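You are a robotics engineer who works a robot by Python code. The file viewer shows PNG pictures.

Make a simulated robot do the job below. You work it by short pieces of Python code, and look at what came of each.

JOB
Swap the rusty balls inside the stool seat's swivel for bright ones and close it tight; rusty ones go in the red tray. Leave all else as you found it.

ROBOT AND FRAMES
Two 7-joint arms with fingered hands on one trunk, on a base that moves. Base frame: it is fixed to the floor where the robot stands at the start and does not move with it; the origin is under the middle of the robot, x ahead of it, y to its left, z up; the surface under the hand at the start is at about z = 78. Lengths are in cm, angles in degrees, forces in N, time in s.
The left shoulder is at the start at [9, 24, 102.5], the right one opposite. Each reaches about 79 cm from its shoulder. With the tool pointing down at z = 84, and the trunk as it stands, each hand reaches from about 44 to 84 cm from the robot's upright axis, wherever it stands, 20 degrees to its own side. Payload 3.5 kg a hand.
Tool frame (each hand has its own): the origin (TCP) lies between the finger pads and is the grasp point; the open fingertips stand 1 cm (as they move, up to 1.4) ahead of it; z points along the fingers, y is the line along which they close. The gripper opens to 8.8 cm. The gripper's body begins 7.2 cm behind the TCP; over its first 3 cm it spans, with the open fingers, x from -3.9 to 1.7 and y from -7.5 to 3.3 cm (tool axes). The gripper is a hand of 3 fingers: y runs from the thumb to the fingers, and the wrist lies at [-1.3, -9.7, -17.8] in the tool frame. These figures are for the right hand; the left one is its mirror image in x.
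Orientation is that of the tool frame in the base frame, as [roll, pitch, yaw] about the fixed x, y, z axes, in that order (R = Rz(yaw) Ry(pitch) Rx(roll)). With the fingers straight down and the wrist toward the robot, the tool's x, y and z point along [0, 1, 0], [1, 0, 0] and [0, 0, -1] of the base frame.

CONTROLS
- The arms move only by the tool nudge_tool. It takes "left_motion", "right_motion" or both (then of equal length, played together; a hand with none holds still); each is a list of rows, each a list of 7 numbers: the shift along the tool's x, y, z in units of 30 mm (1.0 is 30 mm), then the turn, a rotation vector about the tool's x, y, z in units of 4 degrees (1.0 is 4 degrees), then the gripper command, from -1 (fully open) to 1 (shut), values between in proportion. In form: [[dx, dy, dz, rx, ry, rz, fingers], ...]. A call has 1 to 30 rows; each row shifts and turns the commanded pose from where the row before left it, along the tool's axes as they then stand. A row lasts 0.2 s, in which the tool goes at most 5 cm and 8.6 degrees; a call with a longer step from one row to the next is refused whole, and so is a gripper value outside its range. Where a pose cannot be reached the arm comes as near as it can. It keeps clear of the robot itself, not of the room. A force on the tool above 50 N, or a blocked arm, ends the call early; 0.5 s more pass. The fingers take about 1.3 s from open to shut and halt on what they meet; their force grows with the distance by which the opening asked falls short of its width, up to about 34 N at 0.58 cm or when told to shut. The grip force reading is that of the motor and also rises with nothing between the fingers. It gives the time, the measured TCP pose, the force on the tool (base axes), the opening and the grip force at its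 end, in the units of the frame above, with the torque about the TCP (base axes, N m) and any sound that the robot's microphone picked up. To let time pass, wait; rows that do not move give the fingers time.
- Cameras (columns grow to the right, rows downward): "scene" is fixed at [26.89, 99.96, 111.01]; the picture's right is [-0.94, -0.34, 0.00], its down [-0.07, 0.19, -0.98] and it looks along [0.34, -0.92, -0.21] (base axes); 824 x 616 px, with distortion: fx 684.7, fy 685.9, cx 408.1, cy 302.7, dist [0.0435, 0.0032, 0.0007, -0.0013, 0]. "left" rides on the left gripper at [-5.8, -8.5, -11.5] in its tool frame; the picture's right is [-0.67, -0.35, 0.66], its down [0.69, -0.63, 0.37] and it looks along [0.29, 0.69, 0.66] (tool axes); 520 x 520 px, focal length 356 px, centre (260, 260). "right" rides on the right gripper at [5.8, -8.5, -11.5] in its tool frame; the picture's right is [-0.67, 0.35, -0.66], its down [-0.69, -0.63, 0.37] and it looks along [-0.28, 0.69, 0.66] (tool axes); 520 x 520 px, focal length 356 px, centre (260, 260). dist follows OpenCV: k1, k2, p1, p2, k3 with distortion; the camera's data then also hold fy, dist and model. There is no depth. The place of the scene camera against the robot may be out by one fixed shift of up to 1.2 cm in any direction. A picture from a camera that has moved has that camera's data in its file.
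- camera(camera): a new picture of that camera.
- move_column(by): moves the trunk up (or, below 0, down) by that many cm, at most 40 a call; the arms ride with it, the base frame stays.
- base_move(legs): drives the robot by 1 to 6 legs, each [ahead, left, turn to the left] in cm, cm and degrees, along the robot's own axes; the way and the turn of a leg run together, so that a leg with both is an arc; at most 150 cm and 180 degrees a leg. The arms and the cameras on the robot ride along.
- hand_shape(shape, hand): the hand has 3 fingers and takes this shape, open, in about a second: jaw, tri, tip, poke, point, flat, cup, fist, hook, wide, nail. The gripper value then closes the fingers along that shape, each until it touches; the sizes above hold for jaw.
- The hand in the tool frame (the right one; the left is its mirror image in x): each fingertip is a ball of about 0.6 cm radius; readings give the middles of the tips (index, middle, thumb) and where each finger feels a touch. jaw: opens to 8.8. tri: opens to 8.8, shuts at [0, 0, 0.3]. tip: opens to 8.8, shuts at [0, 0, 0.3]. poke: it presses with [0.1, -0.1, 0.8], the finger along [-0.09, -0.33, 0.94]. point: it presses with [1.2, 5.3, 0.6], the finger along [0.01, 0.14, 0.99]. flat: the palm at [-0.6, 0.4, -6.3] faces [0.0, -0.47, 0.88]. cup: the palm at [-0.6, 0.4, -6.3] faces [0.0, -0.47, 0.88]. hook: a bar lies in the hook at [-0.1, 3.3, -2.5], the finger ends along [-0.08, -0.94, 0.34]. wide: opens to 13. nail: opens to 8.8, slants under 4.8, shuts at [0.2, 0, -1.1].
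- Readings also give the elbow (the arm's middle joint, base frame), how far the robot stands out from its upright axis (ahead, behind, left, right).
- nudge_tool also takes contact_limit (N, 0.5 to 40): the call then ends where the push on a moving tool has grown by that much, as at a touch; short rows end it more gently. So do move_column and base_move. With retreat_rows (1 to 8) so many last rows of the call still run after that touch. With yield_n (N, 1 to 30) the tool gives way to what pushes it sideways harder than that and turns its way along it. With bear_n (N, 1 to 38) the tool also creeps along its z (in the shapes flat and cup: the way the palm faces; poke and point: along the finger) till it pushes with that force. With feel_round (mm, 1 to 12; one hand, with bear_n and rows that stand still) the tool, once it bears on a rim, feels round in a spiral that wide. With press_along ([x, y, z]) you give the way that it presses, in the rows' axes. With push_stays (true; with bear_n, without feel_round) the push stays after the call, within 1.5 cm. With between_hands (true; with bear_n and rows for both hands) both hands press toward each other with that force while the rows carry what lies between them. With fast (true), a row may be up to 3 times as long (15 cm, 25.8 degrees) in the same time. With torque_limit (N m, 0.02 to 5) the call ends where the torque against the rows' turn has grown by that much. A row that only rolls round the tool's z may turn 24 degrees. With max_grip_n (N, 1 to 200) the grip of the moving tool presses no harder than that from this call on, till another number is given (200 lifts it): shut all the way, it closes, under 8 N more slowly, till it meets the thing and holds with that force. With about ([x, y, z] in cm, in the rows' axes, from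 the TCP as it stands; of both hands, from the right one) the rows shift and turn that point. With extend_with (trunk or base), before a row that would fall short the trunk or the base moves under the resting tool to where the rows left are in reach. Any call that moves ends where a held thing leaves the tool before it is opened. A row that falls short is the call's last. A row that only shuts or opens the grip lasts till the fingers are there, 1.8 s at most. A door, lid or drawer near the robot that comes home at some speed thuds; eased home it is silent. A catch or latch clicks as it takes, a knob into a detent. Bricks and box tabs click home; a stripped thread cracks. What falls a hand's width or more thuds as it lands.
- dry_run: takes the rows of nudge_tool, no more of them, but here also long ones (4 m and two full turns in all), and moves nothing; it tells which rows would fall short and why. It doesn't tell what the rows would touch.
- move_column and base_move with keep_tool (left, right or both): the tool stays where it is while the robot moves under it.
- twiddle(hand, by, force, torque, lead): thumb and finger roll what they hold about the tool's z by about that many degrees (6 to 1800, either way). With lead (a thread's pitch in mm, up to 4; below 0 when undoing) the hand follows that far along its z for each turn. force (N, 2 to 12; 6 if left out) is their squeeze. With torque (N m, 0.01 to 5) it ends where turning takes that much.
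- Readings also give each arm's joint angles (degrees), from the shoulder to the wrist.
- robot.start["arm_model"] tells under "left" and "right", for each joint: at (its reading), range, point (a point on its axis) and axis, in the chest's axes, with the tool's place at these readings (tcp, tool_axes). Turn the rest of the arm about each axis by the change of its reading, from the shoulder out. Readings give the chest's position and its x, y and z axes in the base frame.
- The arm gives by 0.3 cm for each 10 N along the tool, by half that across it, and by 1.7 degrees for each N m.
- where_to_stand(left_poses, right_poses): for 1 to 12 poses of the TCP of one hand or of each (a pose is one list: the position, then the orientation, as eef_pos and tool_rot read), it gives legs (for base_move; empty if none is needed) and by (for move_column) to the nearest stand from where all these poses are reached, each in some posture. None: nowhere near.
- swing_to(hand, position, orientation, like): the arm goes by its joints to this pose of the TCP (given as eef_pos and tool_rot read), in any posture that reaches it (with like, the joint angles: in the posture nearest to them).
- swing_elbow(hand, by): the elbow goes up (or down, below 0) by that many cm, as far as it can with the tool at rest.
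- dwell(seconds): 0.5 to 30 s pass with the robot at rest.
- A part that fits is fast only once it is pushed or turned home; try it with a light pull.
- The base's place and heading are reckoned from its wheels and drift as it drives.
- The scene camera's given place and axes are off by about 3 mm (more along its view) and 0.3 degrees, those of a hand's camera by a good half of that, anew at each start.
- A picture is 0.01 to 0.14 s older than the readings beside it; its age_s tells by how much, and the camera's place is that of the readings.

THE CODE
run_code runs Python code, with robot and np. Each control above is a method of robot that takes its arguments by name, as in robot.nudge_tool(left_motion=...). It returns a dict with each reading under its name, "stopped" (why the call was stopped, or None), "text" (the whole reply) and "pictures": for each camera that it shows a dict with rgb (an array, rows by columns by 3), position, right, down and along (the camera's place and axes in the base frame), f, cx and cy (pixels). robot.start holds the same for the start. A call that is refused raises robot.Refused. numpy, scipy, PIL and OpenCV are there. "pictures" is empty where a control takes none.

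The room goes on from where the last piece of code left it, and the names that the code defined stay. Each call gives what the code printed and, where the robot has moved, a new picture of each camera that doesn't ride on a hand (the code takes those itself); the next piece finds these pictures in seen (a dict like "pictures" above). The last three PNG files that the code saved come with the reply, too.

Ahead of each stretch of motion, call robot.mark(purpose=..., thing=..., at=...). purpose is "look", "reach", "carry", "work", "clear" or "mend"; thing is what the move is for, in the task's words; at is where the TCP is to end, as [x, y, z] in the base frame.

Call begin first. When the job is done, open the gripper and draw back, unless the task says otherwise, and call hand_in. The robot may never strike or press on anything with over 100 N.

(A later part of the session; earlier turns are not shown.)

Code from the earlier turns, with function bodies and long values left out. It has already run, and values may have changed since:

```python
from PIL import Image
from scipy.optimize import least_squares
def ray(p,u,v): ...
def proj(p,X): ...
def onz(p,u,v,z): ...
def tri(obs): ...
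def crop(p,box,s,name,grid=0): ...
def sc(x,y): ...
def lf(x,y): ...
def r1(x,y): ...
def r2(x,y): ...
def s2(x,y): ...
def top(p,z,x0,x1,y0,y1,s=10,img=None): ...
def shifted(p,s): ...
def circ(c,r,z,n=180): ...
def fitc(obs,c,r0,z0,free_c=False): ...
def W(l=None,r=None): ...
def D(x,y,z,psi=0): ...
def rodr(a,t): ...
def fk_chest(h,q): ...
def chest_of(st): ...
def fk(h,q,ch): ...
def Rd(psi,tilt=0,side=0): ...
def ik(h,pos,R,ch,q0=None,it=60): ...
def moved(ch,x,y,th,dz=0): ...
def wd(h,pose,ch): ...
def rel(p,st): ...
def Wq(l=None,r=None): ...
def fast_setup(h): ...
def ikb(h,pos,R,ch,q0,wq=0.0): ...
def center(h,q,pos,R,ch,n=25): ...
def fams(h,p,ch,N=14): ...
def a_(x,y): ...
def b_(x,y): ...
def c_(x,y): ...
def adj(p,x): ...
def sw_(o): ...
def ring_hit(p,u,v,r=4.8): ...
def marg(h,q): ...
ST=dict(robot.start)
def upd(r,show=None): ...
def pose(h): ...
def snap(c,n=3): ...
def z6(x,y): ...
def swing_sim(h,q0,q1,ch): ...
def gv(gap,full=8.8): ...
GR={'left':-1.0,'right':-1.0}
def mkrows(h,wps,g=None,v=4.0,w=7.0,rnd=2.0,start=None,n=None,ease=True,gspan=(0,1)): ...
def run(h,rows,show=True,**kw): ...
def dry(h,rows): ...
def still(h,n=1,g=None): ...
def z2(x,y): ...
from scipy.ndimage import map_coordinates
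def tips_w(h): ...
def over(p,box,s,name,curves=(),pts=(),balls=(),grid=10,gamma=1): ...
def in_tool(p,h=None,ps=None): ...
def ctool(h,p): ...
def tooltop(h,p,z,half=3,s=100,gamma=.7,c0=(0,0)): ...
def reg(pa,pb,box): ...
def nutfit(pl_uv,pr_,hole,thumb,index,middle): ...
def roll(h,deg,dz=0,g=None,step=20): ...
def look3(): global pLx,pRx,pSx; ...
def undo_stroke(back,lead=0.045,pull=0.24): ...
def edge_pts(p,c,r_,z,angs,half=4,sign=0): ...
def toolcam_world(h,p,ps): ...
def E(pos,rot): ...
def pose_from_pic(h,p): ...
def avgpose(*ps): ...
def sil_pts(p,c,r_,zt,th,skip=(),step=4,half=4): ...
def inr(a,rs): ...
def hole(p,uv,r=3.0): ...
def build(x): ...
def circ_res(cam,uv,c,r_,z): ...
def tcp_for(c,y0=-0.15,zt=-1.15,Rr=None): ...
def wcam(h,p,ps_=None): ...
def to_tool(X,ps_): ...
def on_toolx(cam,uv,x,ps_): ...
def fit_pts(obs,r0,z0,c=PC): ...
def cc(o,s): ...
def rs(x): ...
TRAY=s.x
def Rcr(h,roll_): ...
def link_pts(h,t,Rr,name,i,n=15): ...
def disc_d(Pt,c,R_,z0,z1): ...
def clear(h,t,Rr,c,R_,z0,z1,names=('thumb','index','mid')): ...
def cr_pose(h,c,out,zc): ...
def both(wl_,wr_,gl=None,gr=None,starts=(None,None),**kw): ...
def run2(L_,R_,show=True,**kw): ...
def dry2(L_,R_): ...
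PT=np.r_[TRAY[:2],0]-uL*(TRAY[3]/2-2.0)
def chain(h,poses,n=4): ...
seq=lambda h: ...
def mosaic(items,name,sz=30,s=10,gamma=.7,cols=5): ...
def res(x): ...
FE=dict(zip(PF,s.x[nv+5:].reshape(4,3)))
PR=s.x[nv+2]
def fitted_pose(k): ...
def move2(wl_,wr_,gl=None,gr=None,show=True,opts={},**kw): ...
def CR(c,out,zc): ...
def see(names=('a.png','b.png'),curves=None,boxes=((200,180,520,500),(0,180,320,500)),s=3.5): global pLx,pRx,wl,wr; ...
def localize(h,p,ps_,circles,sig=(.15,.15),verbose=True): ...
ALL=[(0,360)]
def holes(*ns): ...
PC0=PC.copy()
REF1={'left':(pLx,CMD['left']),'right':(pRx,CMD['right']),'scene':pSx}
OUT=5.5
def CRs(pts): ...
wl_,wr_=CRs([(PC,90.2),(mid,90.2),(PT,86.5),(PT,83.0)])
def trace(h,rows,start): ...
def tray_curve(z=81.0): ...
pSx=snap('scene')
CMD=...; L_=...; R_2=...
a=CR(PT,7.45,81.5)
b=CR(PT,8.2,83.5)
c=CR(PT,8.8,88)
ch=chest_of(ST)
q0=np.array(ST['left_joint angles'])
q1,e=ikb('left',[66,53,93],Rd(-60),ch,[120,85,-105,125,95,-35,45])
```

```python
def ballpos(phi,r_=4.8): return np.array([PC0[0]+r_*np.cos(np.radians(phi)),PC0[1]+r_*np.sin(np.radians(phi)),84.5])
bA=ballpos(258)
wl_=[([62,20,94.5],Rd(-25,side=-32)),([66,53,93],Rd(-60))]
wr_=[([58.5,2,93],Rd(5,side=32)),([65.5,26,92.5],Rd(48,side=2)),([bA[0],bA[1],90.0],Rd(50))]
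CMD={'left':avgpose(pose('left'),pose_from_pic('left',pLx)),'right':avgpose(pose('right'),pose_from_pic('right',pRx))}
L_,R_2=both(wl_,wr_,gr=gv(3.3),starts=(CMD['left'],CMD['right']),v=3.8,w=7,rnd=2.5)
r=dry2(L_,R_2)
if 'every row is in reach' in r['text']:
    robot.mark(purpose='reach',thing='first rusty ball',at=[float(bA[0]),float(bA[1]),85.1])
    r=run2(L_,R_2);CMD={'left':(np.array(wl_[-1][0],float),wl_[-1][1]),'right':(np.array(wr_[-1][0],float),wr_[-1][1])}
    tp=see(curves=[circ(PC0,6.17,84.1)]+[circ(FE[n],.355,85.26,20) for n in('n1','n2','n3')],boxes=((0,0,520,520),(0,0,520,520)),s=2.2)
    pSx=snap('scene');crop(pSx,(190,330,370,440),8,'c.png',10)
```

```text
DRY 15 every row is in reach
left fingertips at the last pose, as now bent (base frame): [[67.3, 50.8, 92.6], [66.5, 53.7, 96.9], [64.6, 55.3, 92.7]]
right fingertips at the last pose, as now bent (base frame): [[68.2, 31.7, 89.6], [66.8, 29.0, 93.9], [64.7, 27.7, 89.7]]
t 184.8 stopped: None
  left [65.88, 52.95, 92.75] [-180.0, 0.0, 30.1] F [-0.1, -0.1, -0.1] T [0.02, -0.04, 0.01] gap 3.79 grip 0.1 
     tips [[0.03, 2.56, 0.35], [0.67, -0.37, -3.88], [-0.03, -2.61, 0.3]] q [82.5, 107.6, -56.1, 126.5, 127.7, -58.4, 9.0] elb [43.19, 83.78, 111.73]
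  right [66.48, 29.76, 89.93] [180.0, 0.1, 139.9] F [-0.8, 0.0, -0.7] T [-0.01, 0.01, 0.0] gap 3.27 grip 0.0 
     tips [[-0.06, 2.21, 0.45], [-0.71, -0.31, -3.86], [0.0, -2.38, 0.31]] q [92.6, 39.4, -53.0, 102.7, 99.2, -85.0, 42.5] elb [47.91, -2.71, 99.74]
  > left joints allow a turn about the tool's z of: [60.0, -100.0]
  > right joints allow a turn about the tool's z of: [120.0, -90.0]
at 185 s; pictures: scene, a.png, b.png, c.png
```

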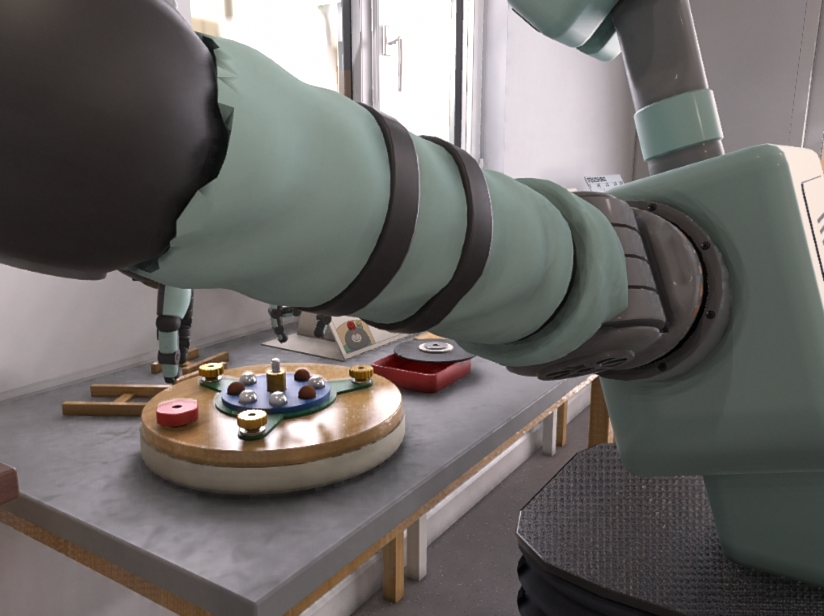

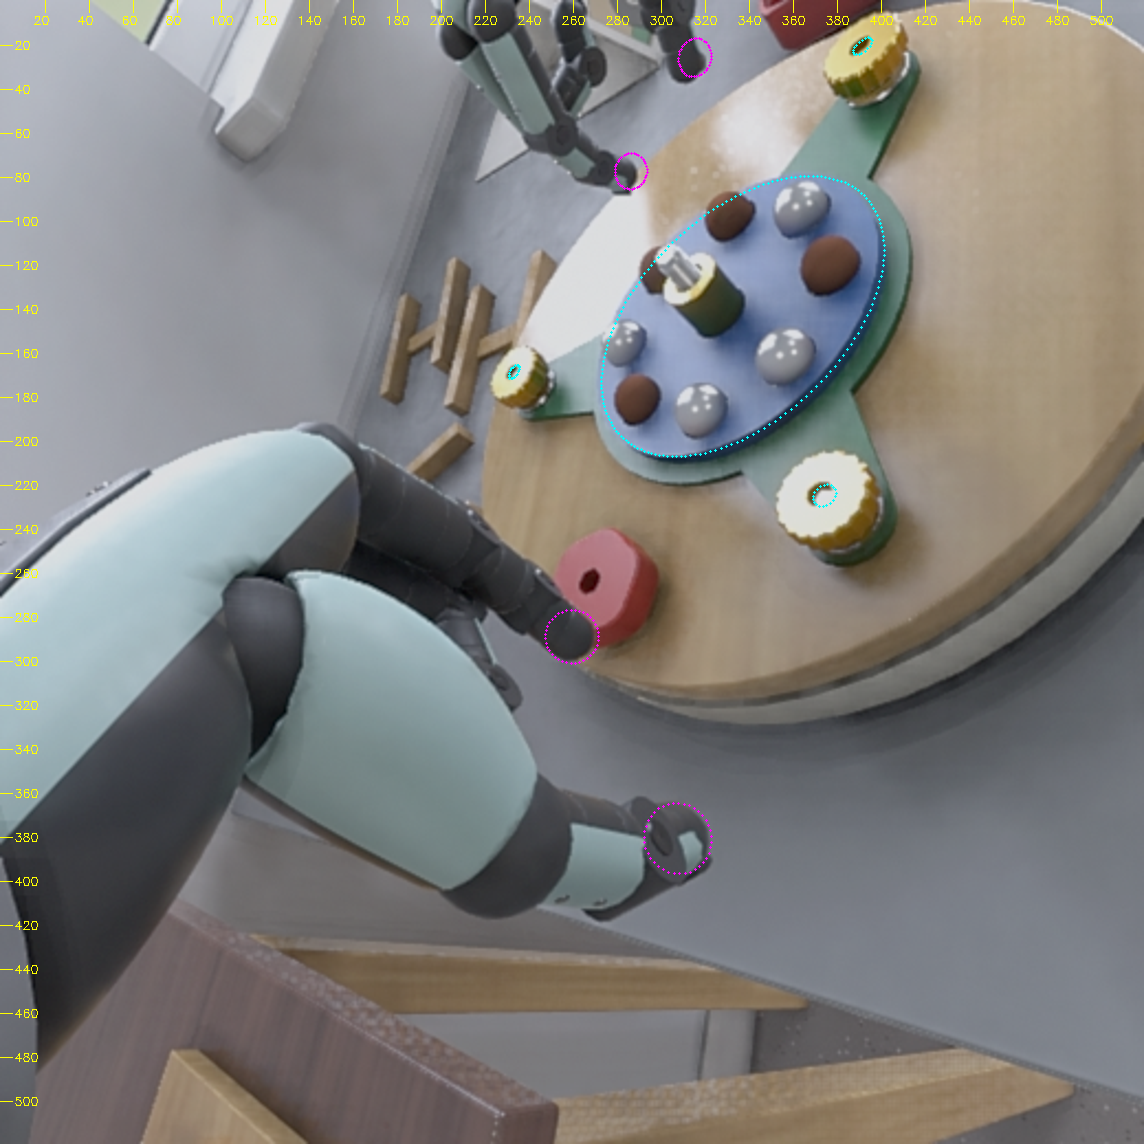

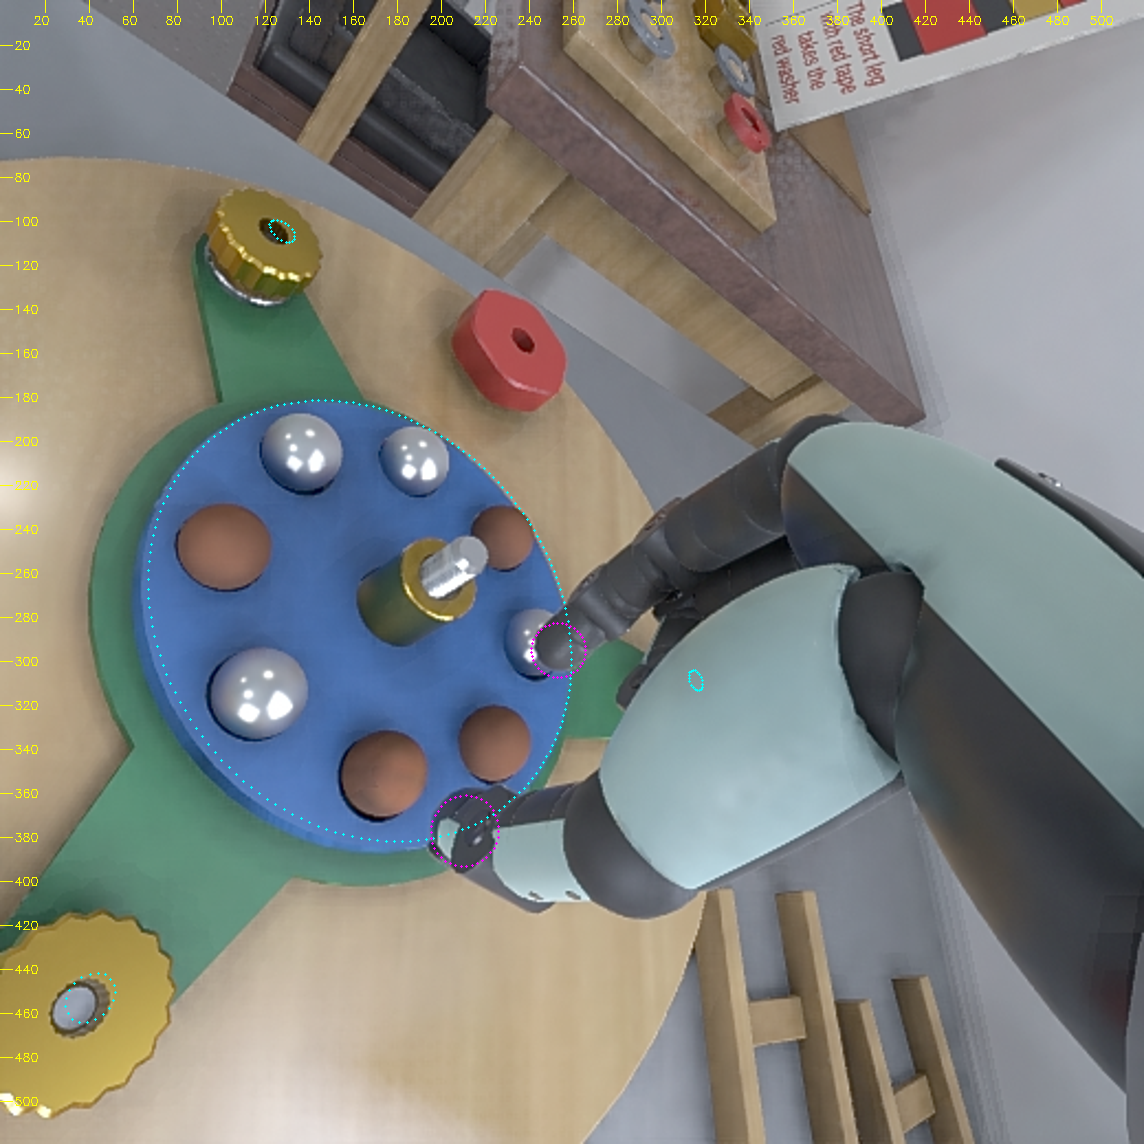

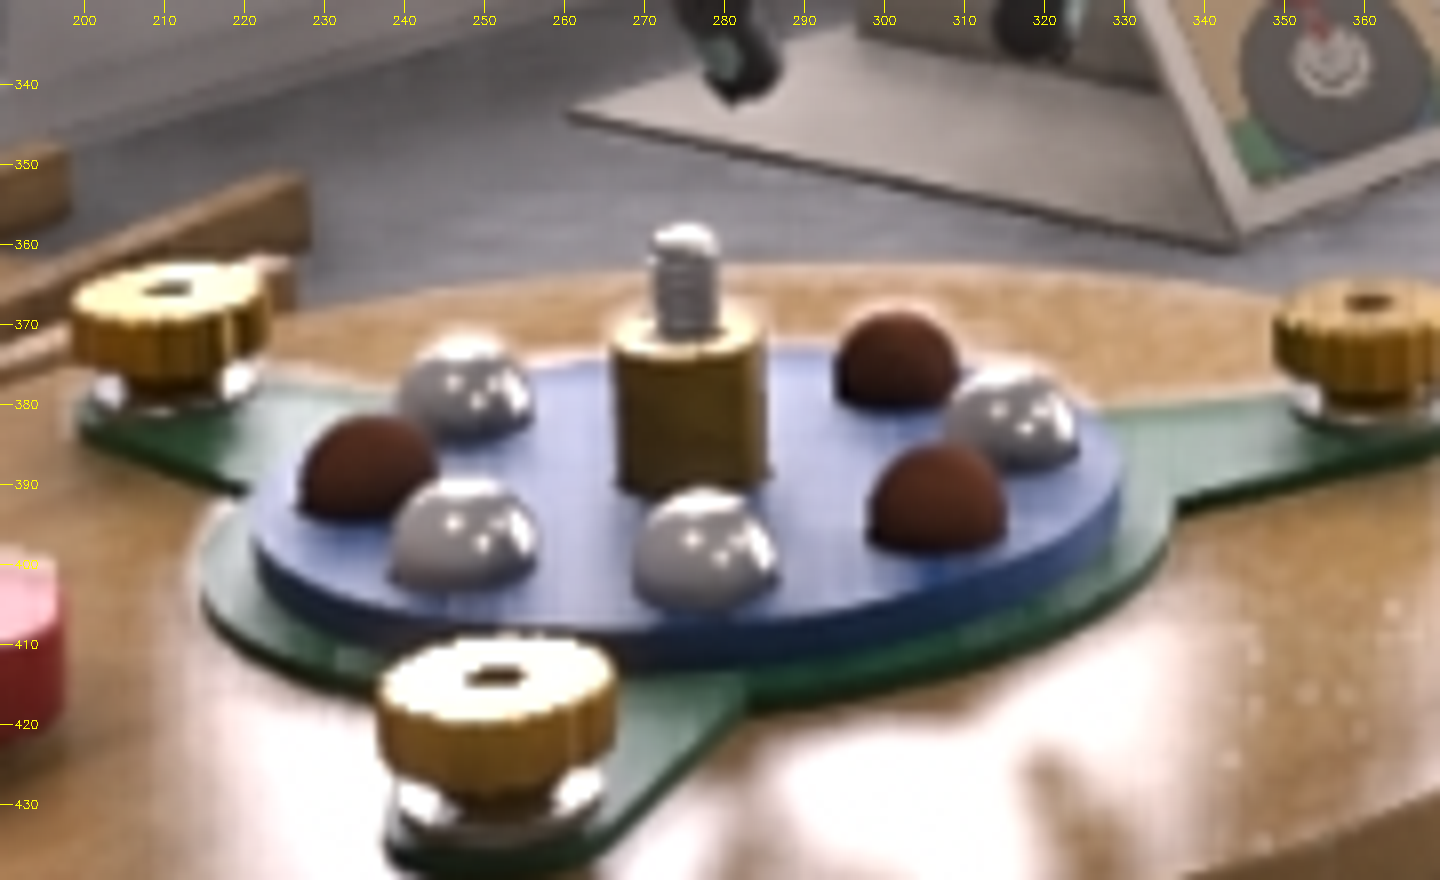

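```python
def sphere_dir(cam,X,r_=1.03,half=5,excl=None,draw=None):
    """fit the silhouette of a ball near X; returns unit direction and angular radius"""
    img=255*(cam['rgb']/255.)**.7;d=np.array(X,float)-cam['position'];al=np.arcsin(r_/np.linalg.norm(d));d/=np.linalg.norm(d)
    for it in range(3):
        e1=np.cross(d,[0,0,1.]);e1/=np.linalg.norm(e1);e2=np.cross(e1,d);uc=proj(cam,cam['position']+d*10)[0];rays=[];uvs=[]
        for a in np.radians(np.arange(-15,196,7.5)):   # upper outline
            u=proj(cam,cam['position']+10*(np.cos(al)*d+np.sin(al)*(np.cos(a)*e1+np.sin(a)*e2)))[0];n=(u-uc)/np.linalg.norm(u-uc)
            hf=half if it==0 else 2.6;s=np.arange(-hf,hf+.01,.2)
            prof=np.stack([map_coordinates(img[:,:,k],[u[1]+s*n[1],u[0]+s*n[0]],order=3,prefilter=False) for k in range(3)],1)
            g=np.linalg.norm(np.gradient(prof,axis=0),axis=1);i=np.argmax(g)
            if 0<i<len(s)-1 and g[i]>.8: uv=u+s[i]*n;rays.append(ray(cam,*uv)[1]);uvs.append(uv)
        rays=np.array(rays);al0=al
        def f(x):
            dd=d+x[0]*e1+x[1]*e2;dd/=np.linalg.norm(dd);return np.r_[(np.arccos(rays@dd)-x[2])*cam['f']/.4,(x[2]-al0)/al0/.05]
        s_=least_squares(f,[0,0,al],loss='cauchy');d=d+s_.x[0]*e1+s_.x[1]*e2;d/=np.linalg.norm(d);al=s_.x[2]
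    return d,al,(np.abs(s_.fun[:-1])<2).sum()
def ball_at(cam,X,z,**kw):
    d,al,n=sphere_dir(cam,X,**kw);t=(z-cam['position'][2])/d[2];return cam['position']+t*d,t*np.sin(al),n
for h,p in(('left',pLx),('right',pRx)): CMD[h]=avgpose(pose(h),pose_from_pic(h,p),CMD[h])
LP=localize('left',pLx,CMD['left'],holes('n1','n2','n3'),sig=(.25,.15))
RP=localize('right',pRx,CMD['right'],[(FE['n1'],.355,85.26,ALL,5,.8),(PC0,6.17,84.1,[(40,120),(280,320)],4,1.0)],sig=(.25,.15))
wl=toolcam_world('left',pLx,LP);wr=toolcam_world('right',pRx,RP)
BP={}
for phi in(33,78,123,168,213,258,303,348):
    X=ballpos(phi);a=ball_at(wl,X,84.55);b=ball_at(wr,X,84.55)
    T_,e=tri([(wl,*proj(wl,a[0])[0]),(wr,*proj(wr,b[0])[0])])
    print(phi,'L',a[0],round(a[1],2),a[2],'R',b[0],round(b[1],2),b[2],'tri',T_,e,'r',np.linalg.norm((T_-PC0)[:2]).round(2),np.degrees(np.arctan2(*(T_-PC0)[1::-1])).round(1));BP[phi]=b[0]
over(wr,(20,80,320,480),3,'b.png',balls=[(X,1.03) for X in BP.values()],curves=[circ(PC0,6.17,84.1)]+[circ(FE[n],.355,85.26,20) for n in('n1','n2','n3')])
over(wl,(220,0,420,260),4.5,'a.png',balls=[(X,1.03) for X in BP.values()],curves=[circ(PC0,6.17,84.1)]+[circ(FE[n],.355,85.26,20) for n in('n1','n2','n3')])
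```

```text
left corr [-0.02  0.09 -0.   -0.09 -0.07 -0.05] n [14, 18, 18] rms 0.42
right corr [ 0.08  0.06 -0.07  0.18  0.18 -0.31] n [18, 31] rms 0.91
33 L [71.18 36.94 84.55] 0.96 27 R [71.11 36.74 84.55] 0.97 27 tri [71.24 36.82 84.42] [0.02, 0.02] r 4.56 33.2
78 L [68.28 39.03 84.55] 1.0 22 R [68.27 38.73 84.55] 0.98 29 tri [68.39 38.86 84.37] [0.0, 0.0] r 4.63 78.0
123 L [64.92 38.43 84.55] 0.98 26 R [64.88 38.18 84.55] 0.98 28 tri [64.96 38.29 84.4 ] [0.01, 0.01] r 4.66 121.9
168 L [62.94 35.32 84.55] 0.97 28 R [62.89 35.2  84.55] 0.98 28 tri [62.94 35.24 84.47] [0.02, 0.02] r 4.58 168.5
213 L [63.6  32.   84.55] 1.0 25 R [63.6  31.78 84.55] 0.97 27 tri [63.65 31.82 84.41] [0.0, 0.0] r 4.54 -146.4
258 L [66.54 29.97 84.55] 0.96 27 R [66.46 29.87 84.55] 0.98 29 tri [66.54 29.88 84.47] [0.03, 0.03] r 4.54 -101.3
303 L [69.81 30.69 84.55] 0.99 24 R [69.75 30.48 84.55] 0.98 29 tri [69.88 30.51 84.41] [0.02, 0.02] r 4.54 -57.3
348 L [71.68 33.86 84.55] 0.98 17 R [71.73 33.41 84.55] 0.98 16 tri [71.93 33.5  84.28] [0.03, 0.03] r 4.57 -10.4
at 185 s; pictures: b.png, a.png
```

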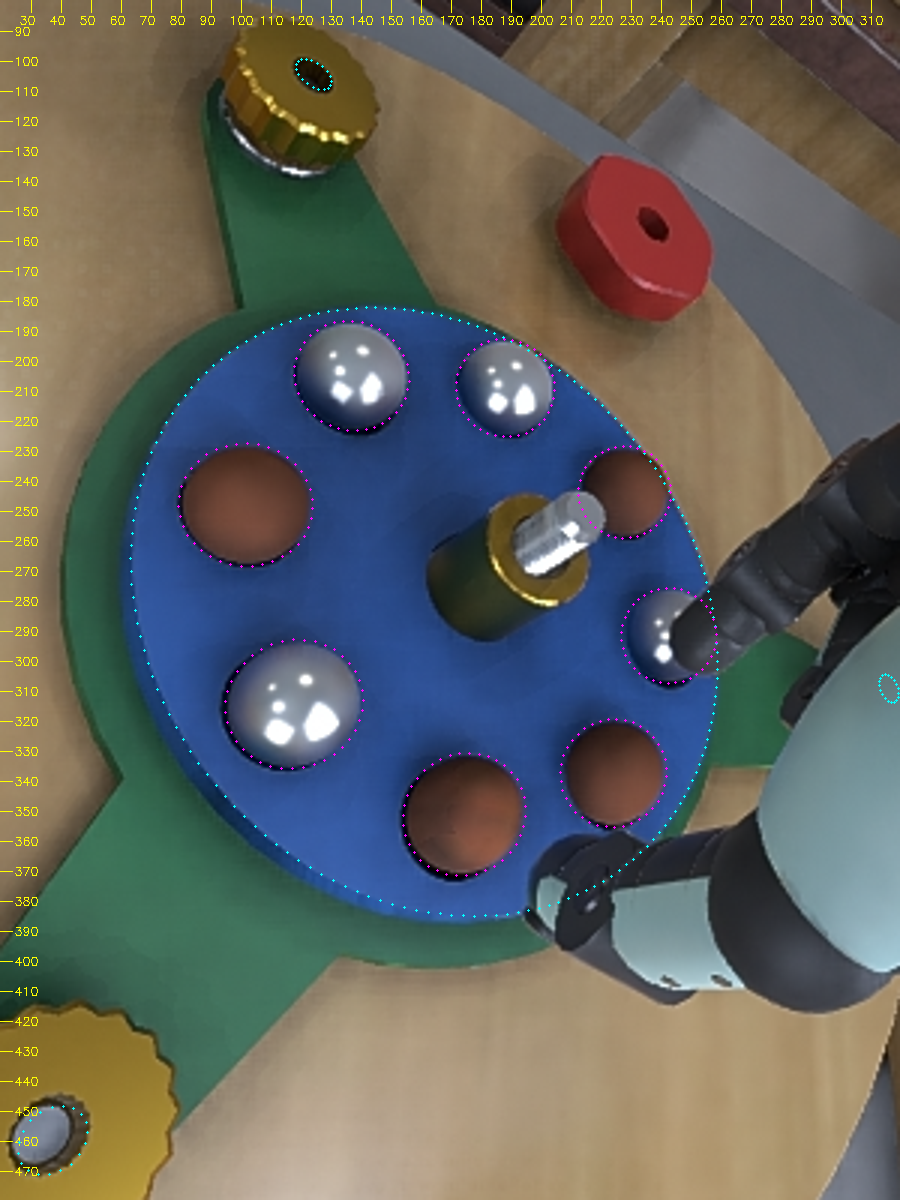

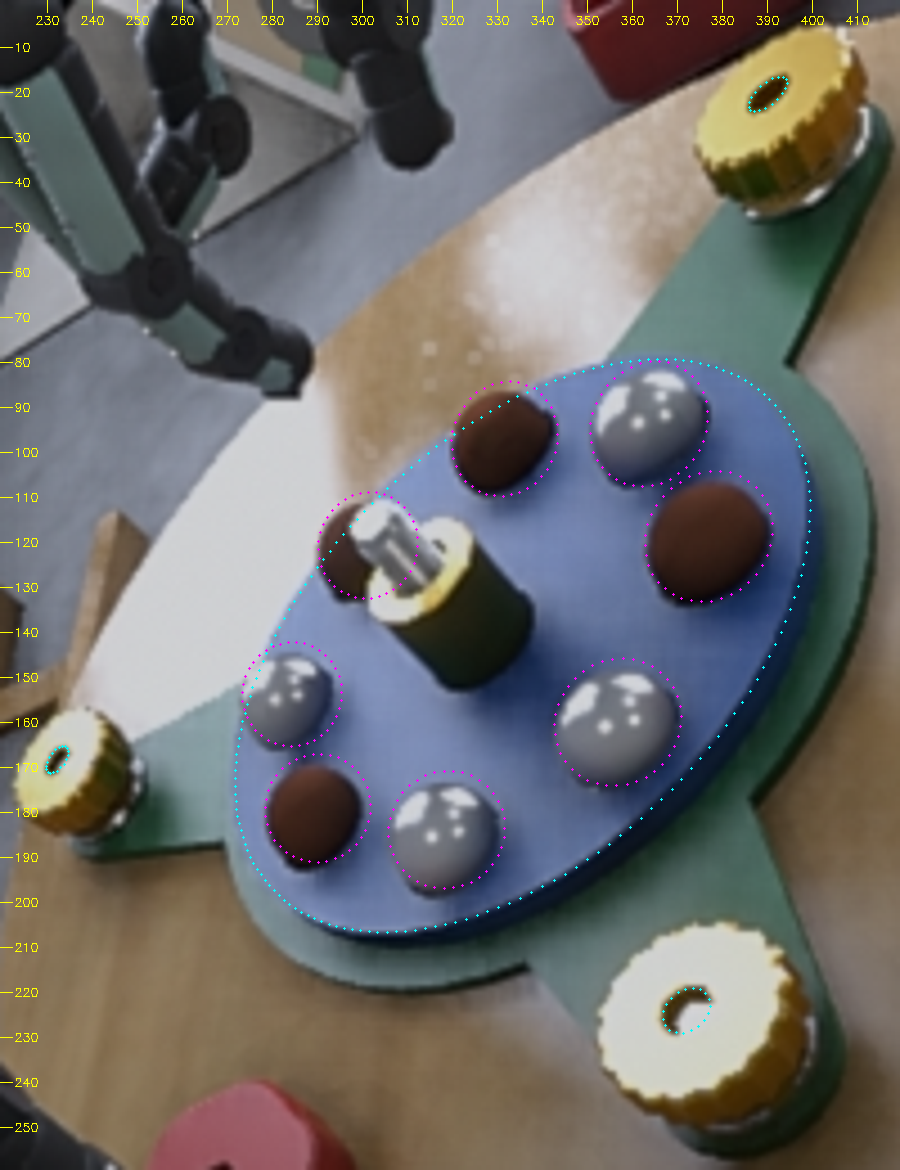

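```python
BZ=84.43
BP={}
for phi in(33,78,123,168,213,258,303,348):
    X=ballpos(phi,4.58);a=ball_at(wl,X,BZ,r_=1.0);b=ball_at(wr,X,BZ,r_=1.0);BP[phi]=(a[0]+b[0])/2;print(phi,a[0],b[0])
CMD={'left':LP,'right':RP}
def move(h,wps,g=None,show=True,opts={},tail=0,**kw):
    rows=mkrows(h,wps,g=g,start=CMD[h],**kw);rows+=[[0,0,0,0,0,0,rows[-1][6]]]*tail
    r=run(h,rows,show,**opts);Rl=CMD[h][1]
    for w_ in wps:
        if w_[1] is not None: Rl=w_[1]
    CMD[h]=(np.array(wps[-1][0],float),Rl)
    if r['stopped']: CMD[h]=(pose(h)[0],Rl)
    return r
def grasp_tcp(X,psi,z): return np.r_[X[:2],z]+Rd(psi)@[0.02,0.05,0]
t_=grasp_tcp(BP[258],50,85.1)
r=move('right',[(t_+[0,0,2.0],Rd(50)),(t_,Rd(50))],v=1.2,rnd=.3,opts=dict(contact_limit=2))
def look_ball(X,name='a.png',scene=True):
    global pLx,pRx,wl,wr
    pLx=snap('left',2);pRx=snap('right',2);wl=toolcam_world('left',pLx,CMD['left']);wr=toolcam_world('right',pRx,CMD['right'])
    tp=np.array(ST['right_fingertips'])[[0,2]]@CMD['right'][1].T+CMD['right'][0]
    ims=[];u=proj(wl,X)[0]
    ims.append(over(wr,(170,250,320,400),4,None,balls=[(X,1.0)]+[(t,.55) for t in tp],gamma=.7))
    if scene:
        b=(int(u[0])-50,int(u[1])-60,int(u[0])+50,int(u[1])+40);ims.append(over(wl,b,6,None,balls=[(X,1.0)]+[(t,.55) for t in tp],gamma=.7))
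        ims.append(crop(snap('scene',2),(215,320,335,440),5,None,10))
    Image.fromarray(np.hstack(ims)).save(name)
look_ball(BP[258])
```

```text
33 [71.27 36.81 84.43] [71.21 36.81 84.43]
78 [68.35 38.92 84.43] [68.35 38.82 84.43]
123 [64.97 38.31 84.43] [64.93 38.27 84.43]
168 [62.98 35.19 84.43] [62.94 35.26 84.43]
213 [63.64 31.84 84.43] [63.65 31.81 84.43]
258 [66.61 29.8  84.43] [66.53 29.89 84.43]
303 [69.89 30.52 84.43] [69.84 30.5  84.43]
348 [71.76 33.72 84.43] [71.85 33.39 84.43]
t 187.1 stopped: None
  right [66.56, 29.8, 85.22] [-179.9, -0.1, 140.5] F [1.0, -0.7, 0.5] T [0.02, 0.01, 0.0] gap 3.27 grip 0.0 
     tips [[-0.06, 2.21, 0.45], [-0.71, -0.31, -3.86], [0.0, -2.38, 0.31]] q [87.0, 37.9, -54.8, 102.9, 92.7, -81.2, 39.6] elb [47.33, -2.67, 96.59]
  > right_touch: [[0.31, 2.44, 0.98], -, -]
  > right joints allow a turn about the tool's z of: [110.0, -100.0]
at 187 s; pictures: scene, a.png
```

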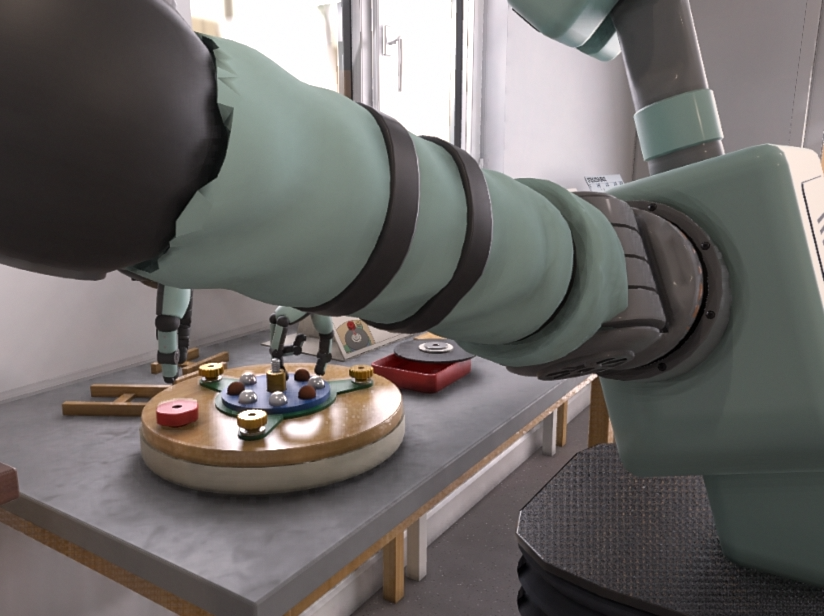

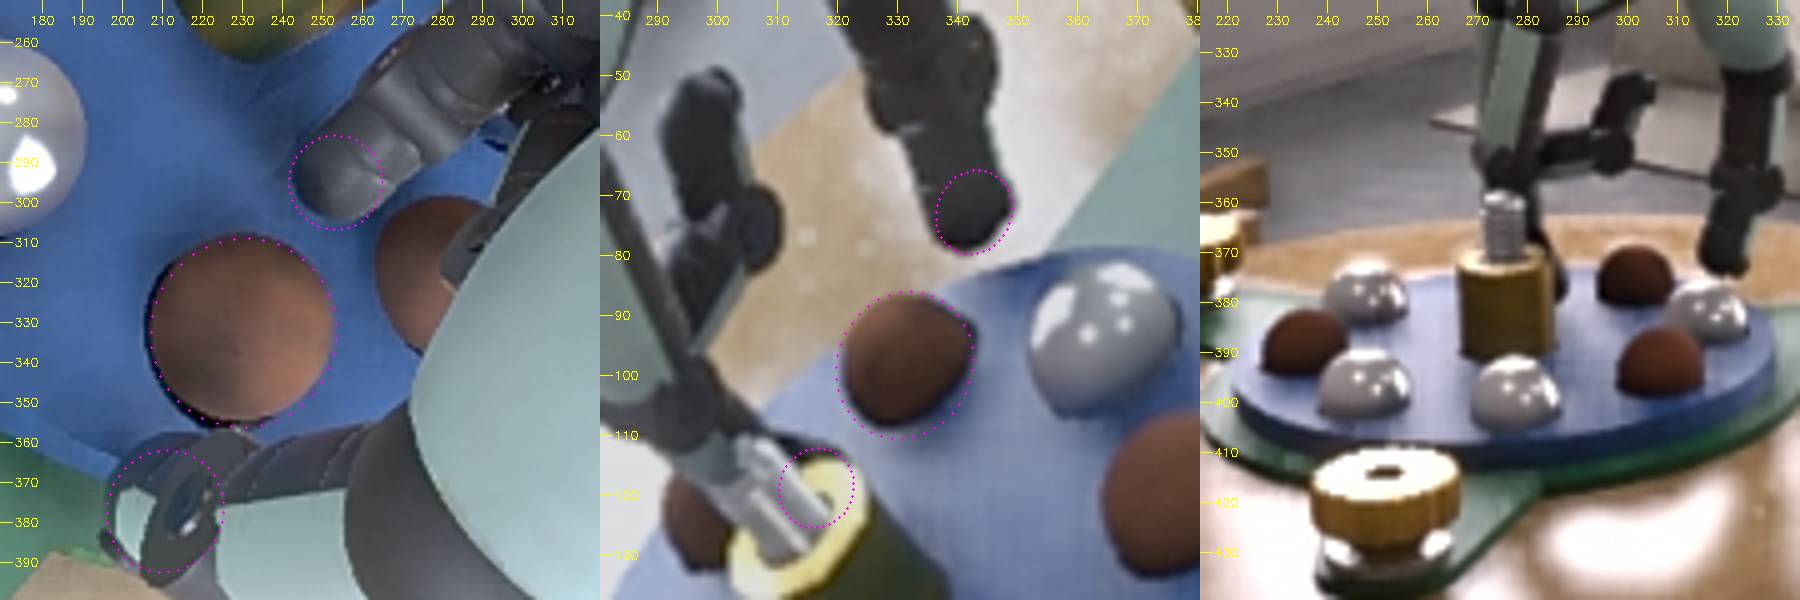

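```python
robot.mark(purpose='carry',thing='first rusty ball',at=[60.1,10.9,80.0])
r=run('right',still('right',1,1.0),max_grip_n=5)
r=move('right',[(CMD['right'][0]+[0,0,2.5],None)],v=0.9)
look_ball(BP[258]+[0,0,2.5])
```

```text
t 188.8 stopped: None
  right [66.55, 29.81, 85.23] [-179.9, 0.0, 140.5] F [-0.8, -0.5, -0.1] T [-0.02, -0.01, -0.04] gap 1.84 grip 5.3 
     tips [[0.02, 1.44, 0.22], [-0.69, -0.33, -4.4], [0.03, -1.09, 0.21]] q [87.0, 37.9, -54.8, 102.9, 92.7, -81.2, 39.7] elb [47.33, -2.67, 96.59]
  > right_touch: [[-0.02, 1.05, 0.4], -, [0.01, -0.84, 0.3]]
  > right joints allow a turn about the tool's z of: [110.0, -100.0]
t 190.0 stopped: stopped in row 4 (right hand): the held thing left the tool; the commanded pose is now the measured one
  right [66.4, 29.86, 86.43] [-179.9, -0.1, 140.5] F [0.1, -0.7, 0.2] T [-0.03, -0.03, -0.02] gap 0.64 grip 0.1 
     tips [[-0.02, 1.06, 0.28], [-0.68, -0.26, -3.96], [0.01, -0.65, 0.16]] q [88.6, 38.4, -54.5, 103.3, 94.5, -82.1, 40.7] elb [47.77, -2.77, 97.74]
  > right joints allow a turn about the tool's z of: [120.0, -100.0]
  > stopped in row 4 (right hand): the held thing left the tool; the commanded pose is now the measured one
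at 190 s; pictures: scene, a.png
```

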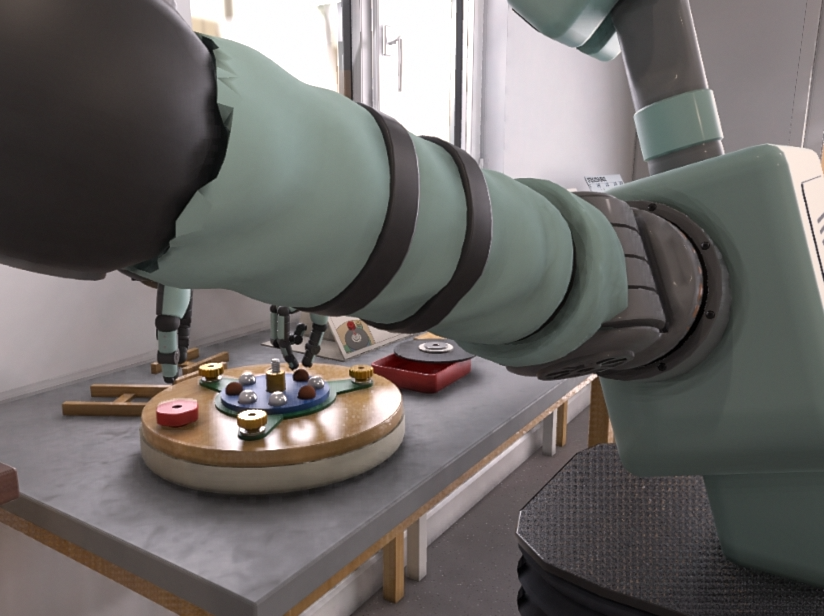

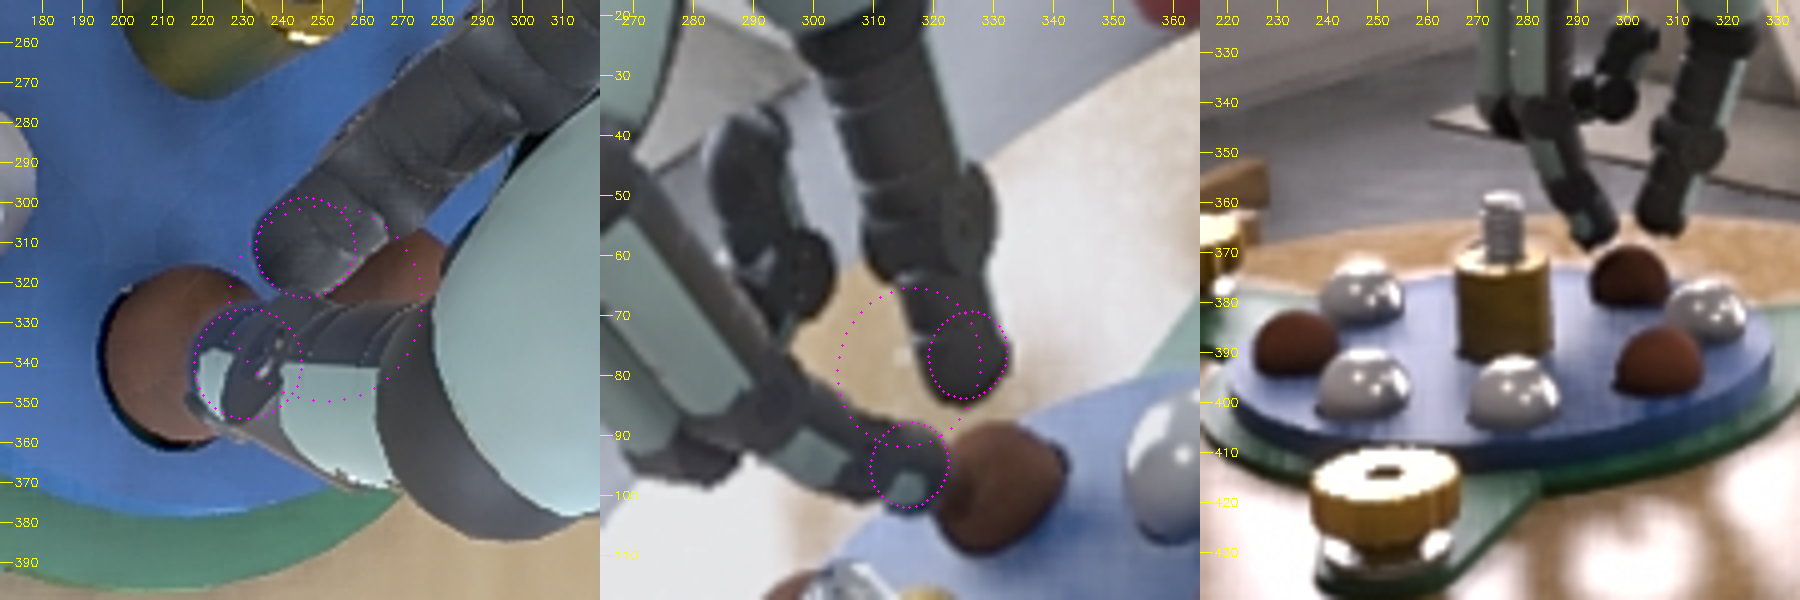

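```python
robot.mark(purpose='mend',thing='first rusty ball (new grip with the nails)',at=[66.55,29.9,89.5])
CMD['right']=(np.array([66.52,29.88,86.35]),Rd(50))
r=move('right',[([66.52,29.88,89.5],Rd(49))],g=gv(3.0),v=1.6,show=False)
r=upd(robot.hand_shape(shape='nail',hand='right'),'right');GR['right']=-1.0
r=run('right',still('right',1,gv(3.0)),max_grip_n=5)
tp=see(curves=[circ(PC0,6.17,84.15)],boxes=((220,0,420,200),(120,200,400,440)),s=4.5)
crop(snap('scene'),(215,280,345,420),8,'c.png',10)
```

```text
t 192.1 stopped: None
  right [66.4, 29.84, 89.63] [-179.7, -0.1, 139.4] F [0.0, -0.3, 0.4] T [0.01, 0.0, -0.01] gap 8.33 grip 0.0 
     tips [[0.06, 4.96, 0.14], [-0.69, -0.26, -3.87], [-0.05, -4.86, 0.18]] q [92.7, 39.5, -53.8, 103.1, 98.6, -84.5, 43.4] elb [47.46, -2.64, 99.81]
t 194.0 stopped: None
  right [66.4, 29.84, 89.63] [-179.7, -0.1, 139.4] F [0.0, 0.2, -0.3] T [0.0, 0.0, -0.02] gap 2.79 grip 0.1 
     tips [[0.07, 1.77, -1.15], [-0.75, -0.3, -4.11], [0.15, -2.17, -1.19]] q [92.7, 39.5, -53.8, 103.1, 98.6, -84.5, 43.4] elb [47.46, -2.64, 99.81]
  > right joints allow a turn about the tool's z of: [120.0, -90.0]
at 194 s; pictures: scene, a.png, b.png, c.png
```

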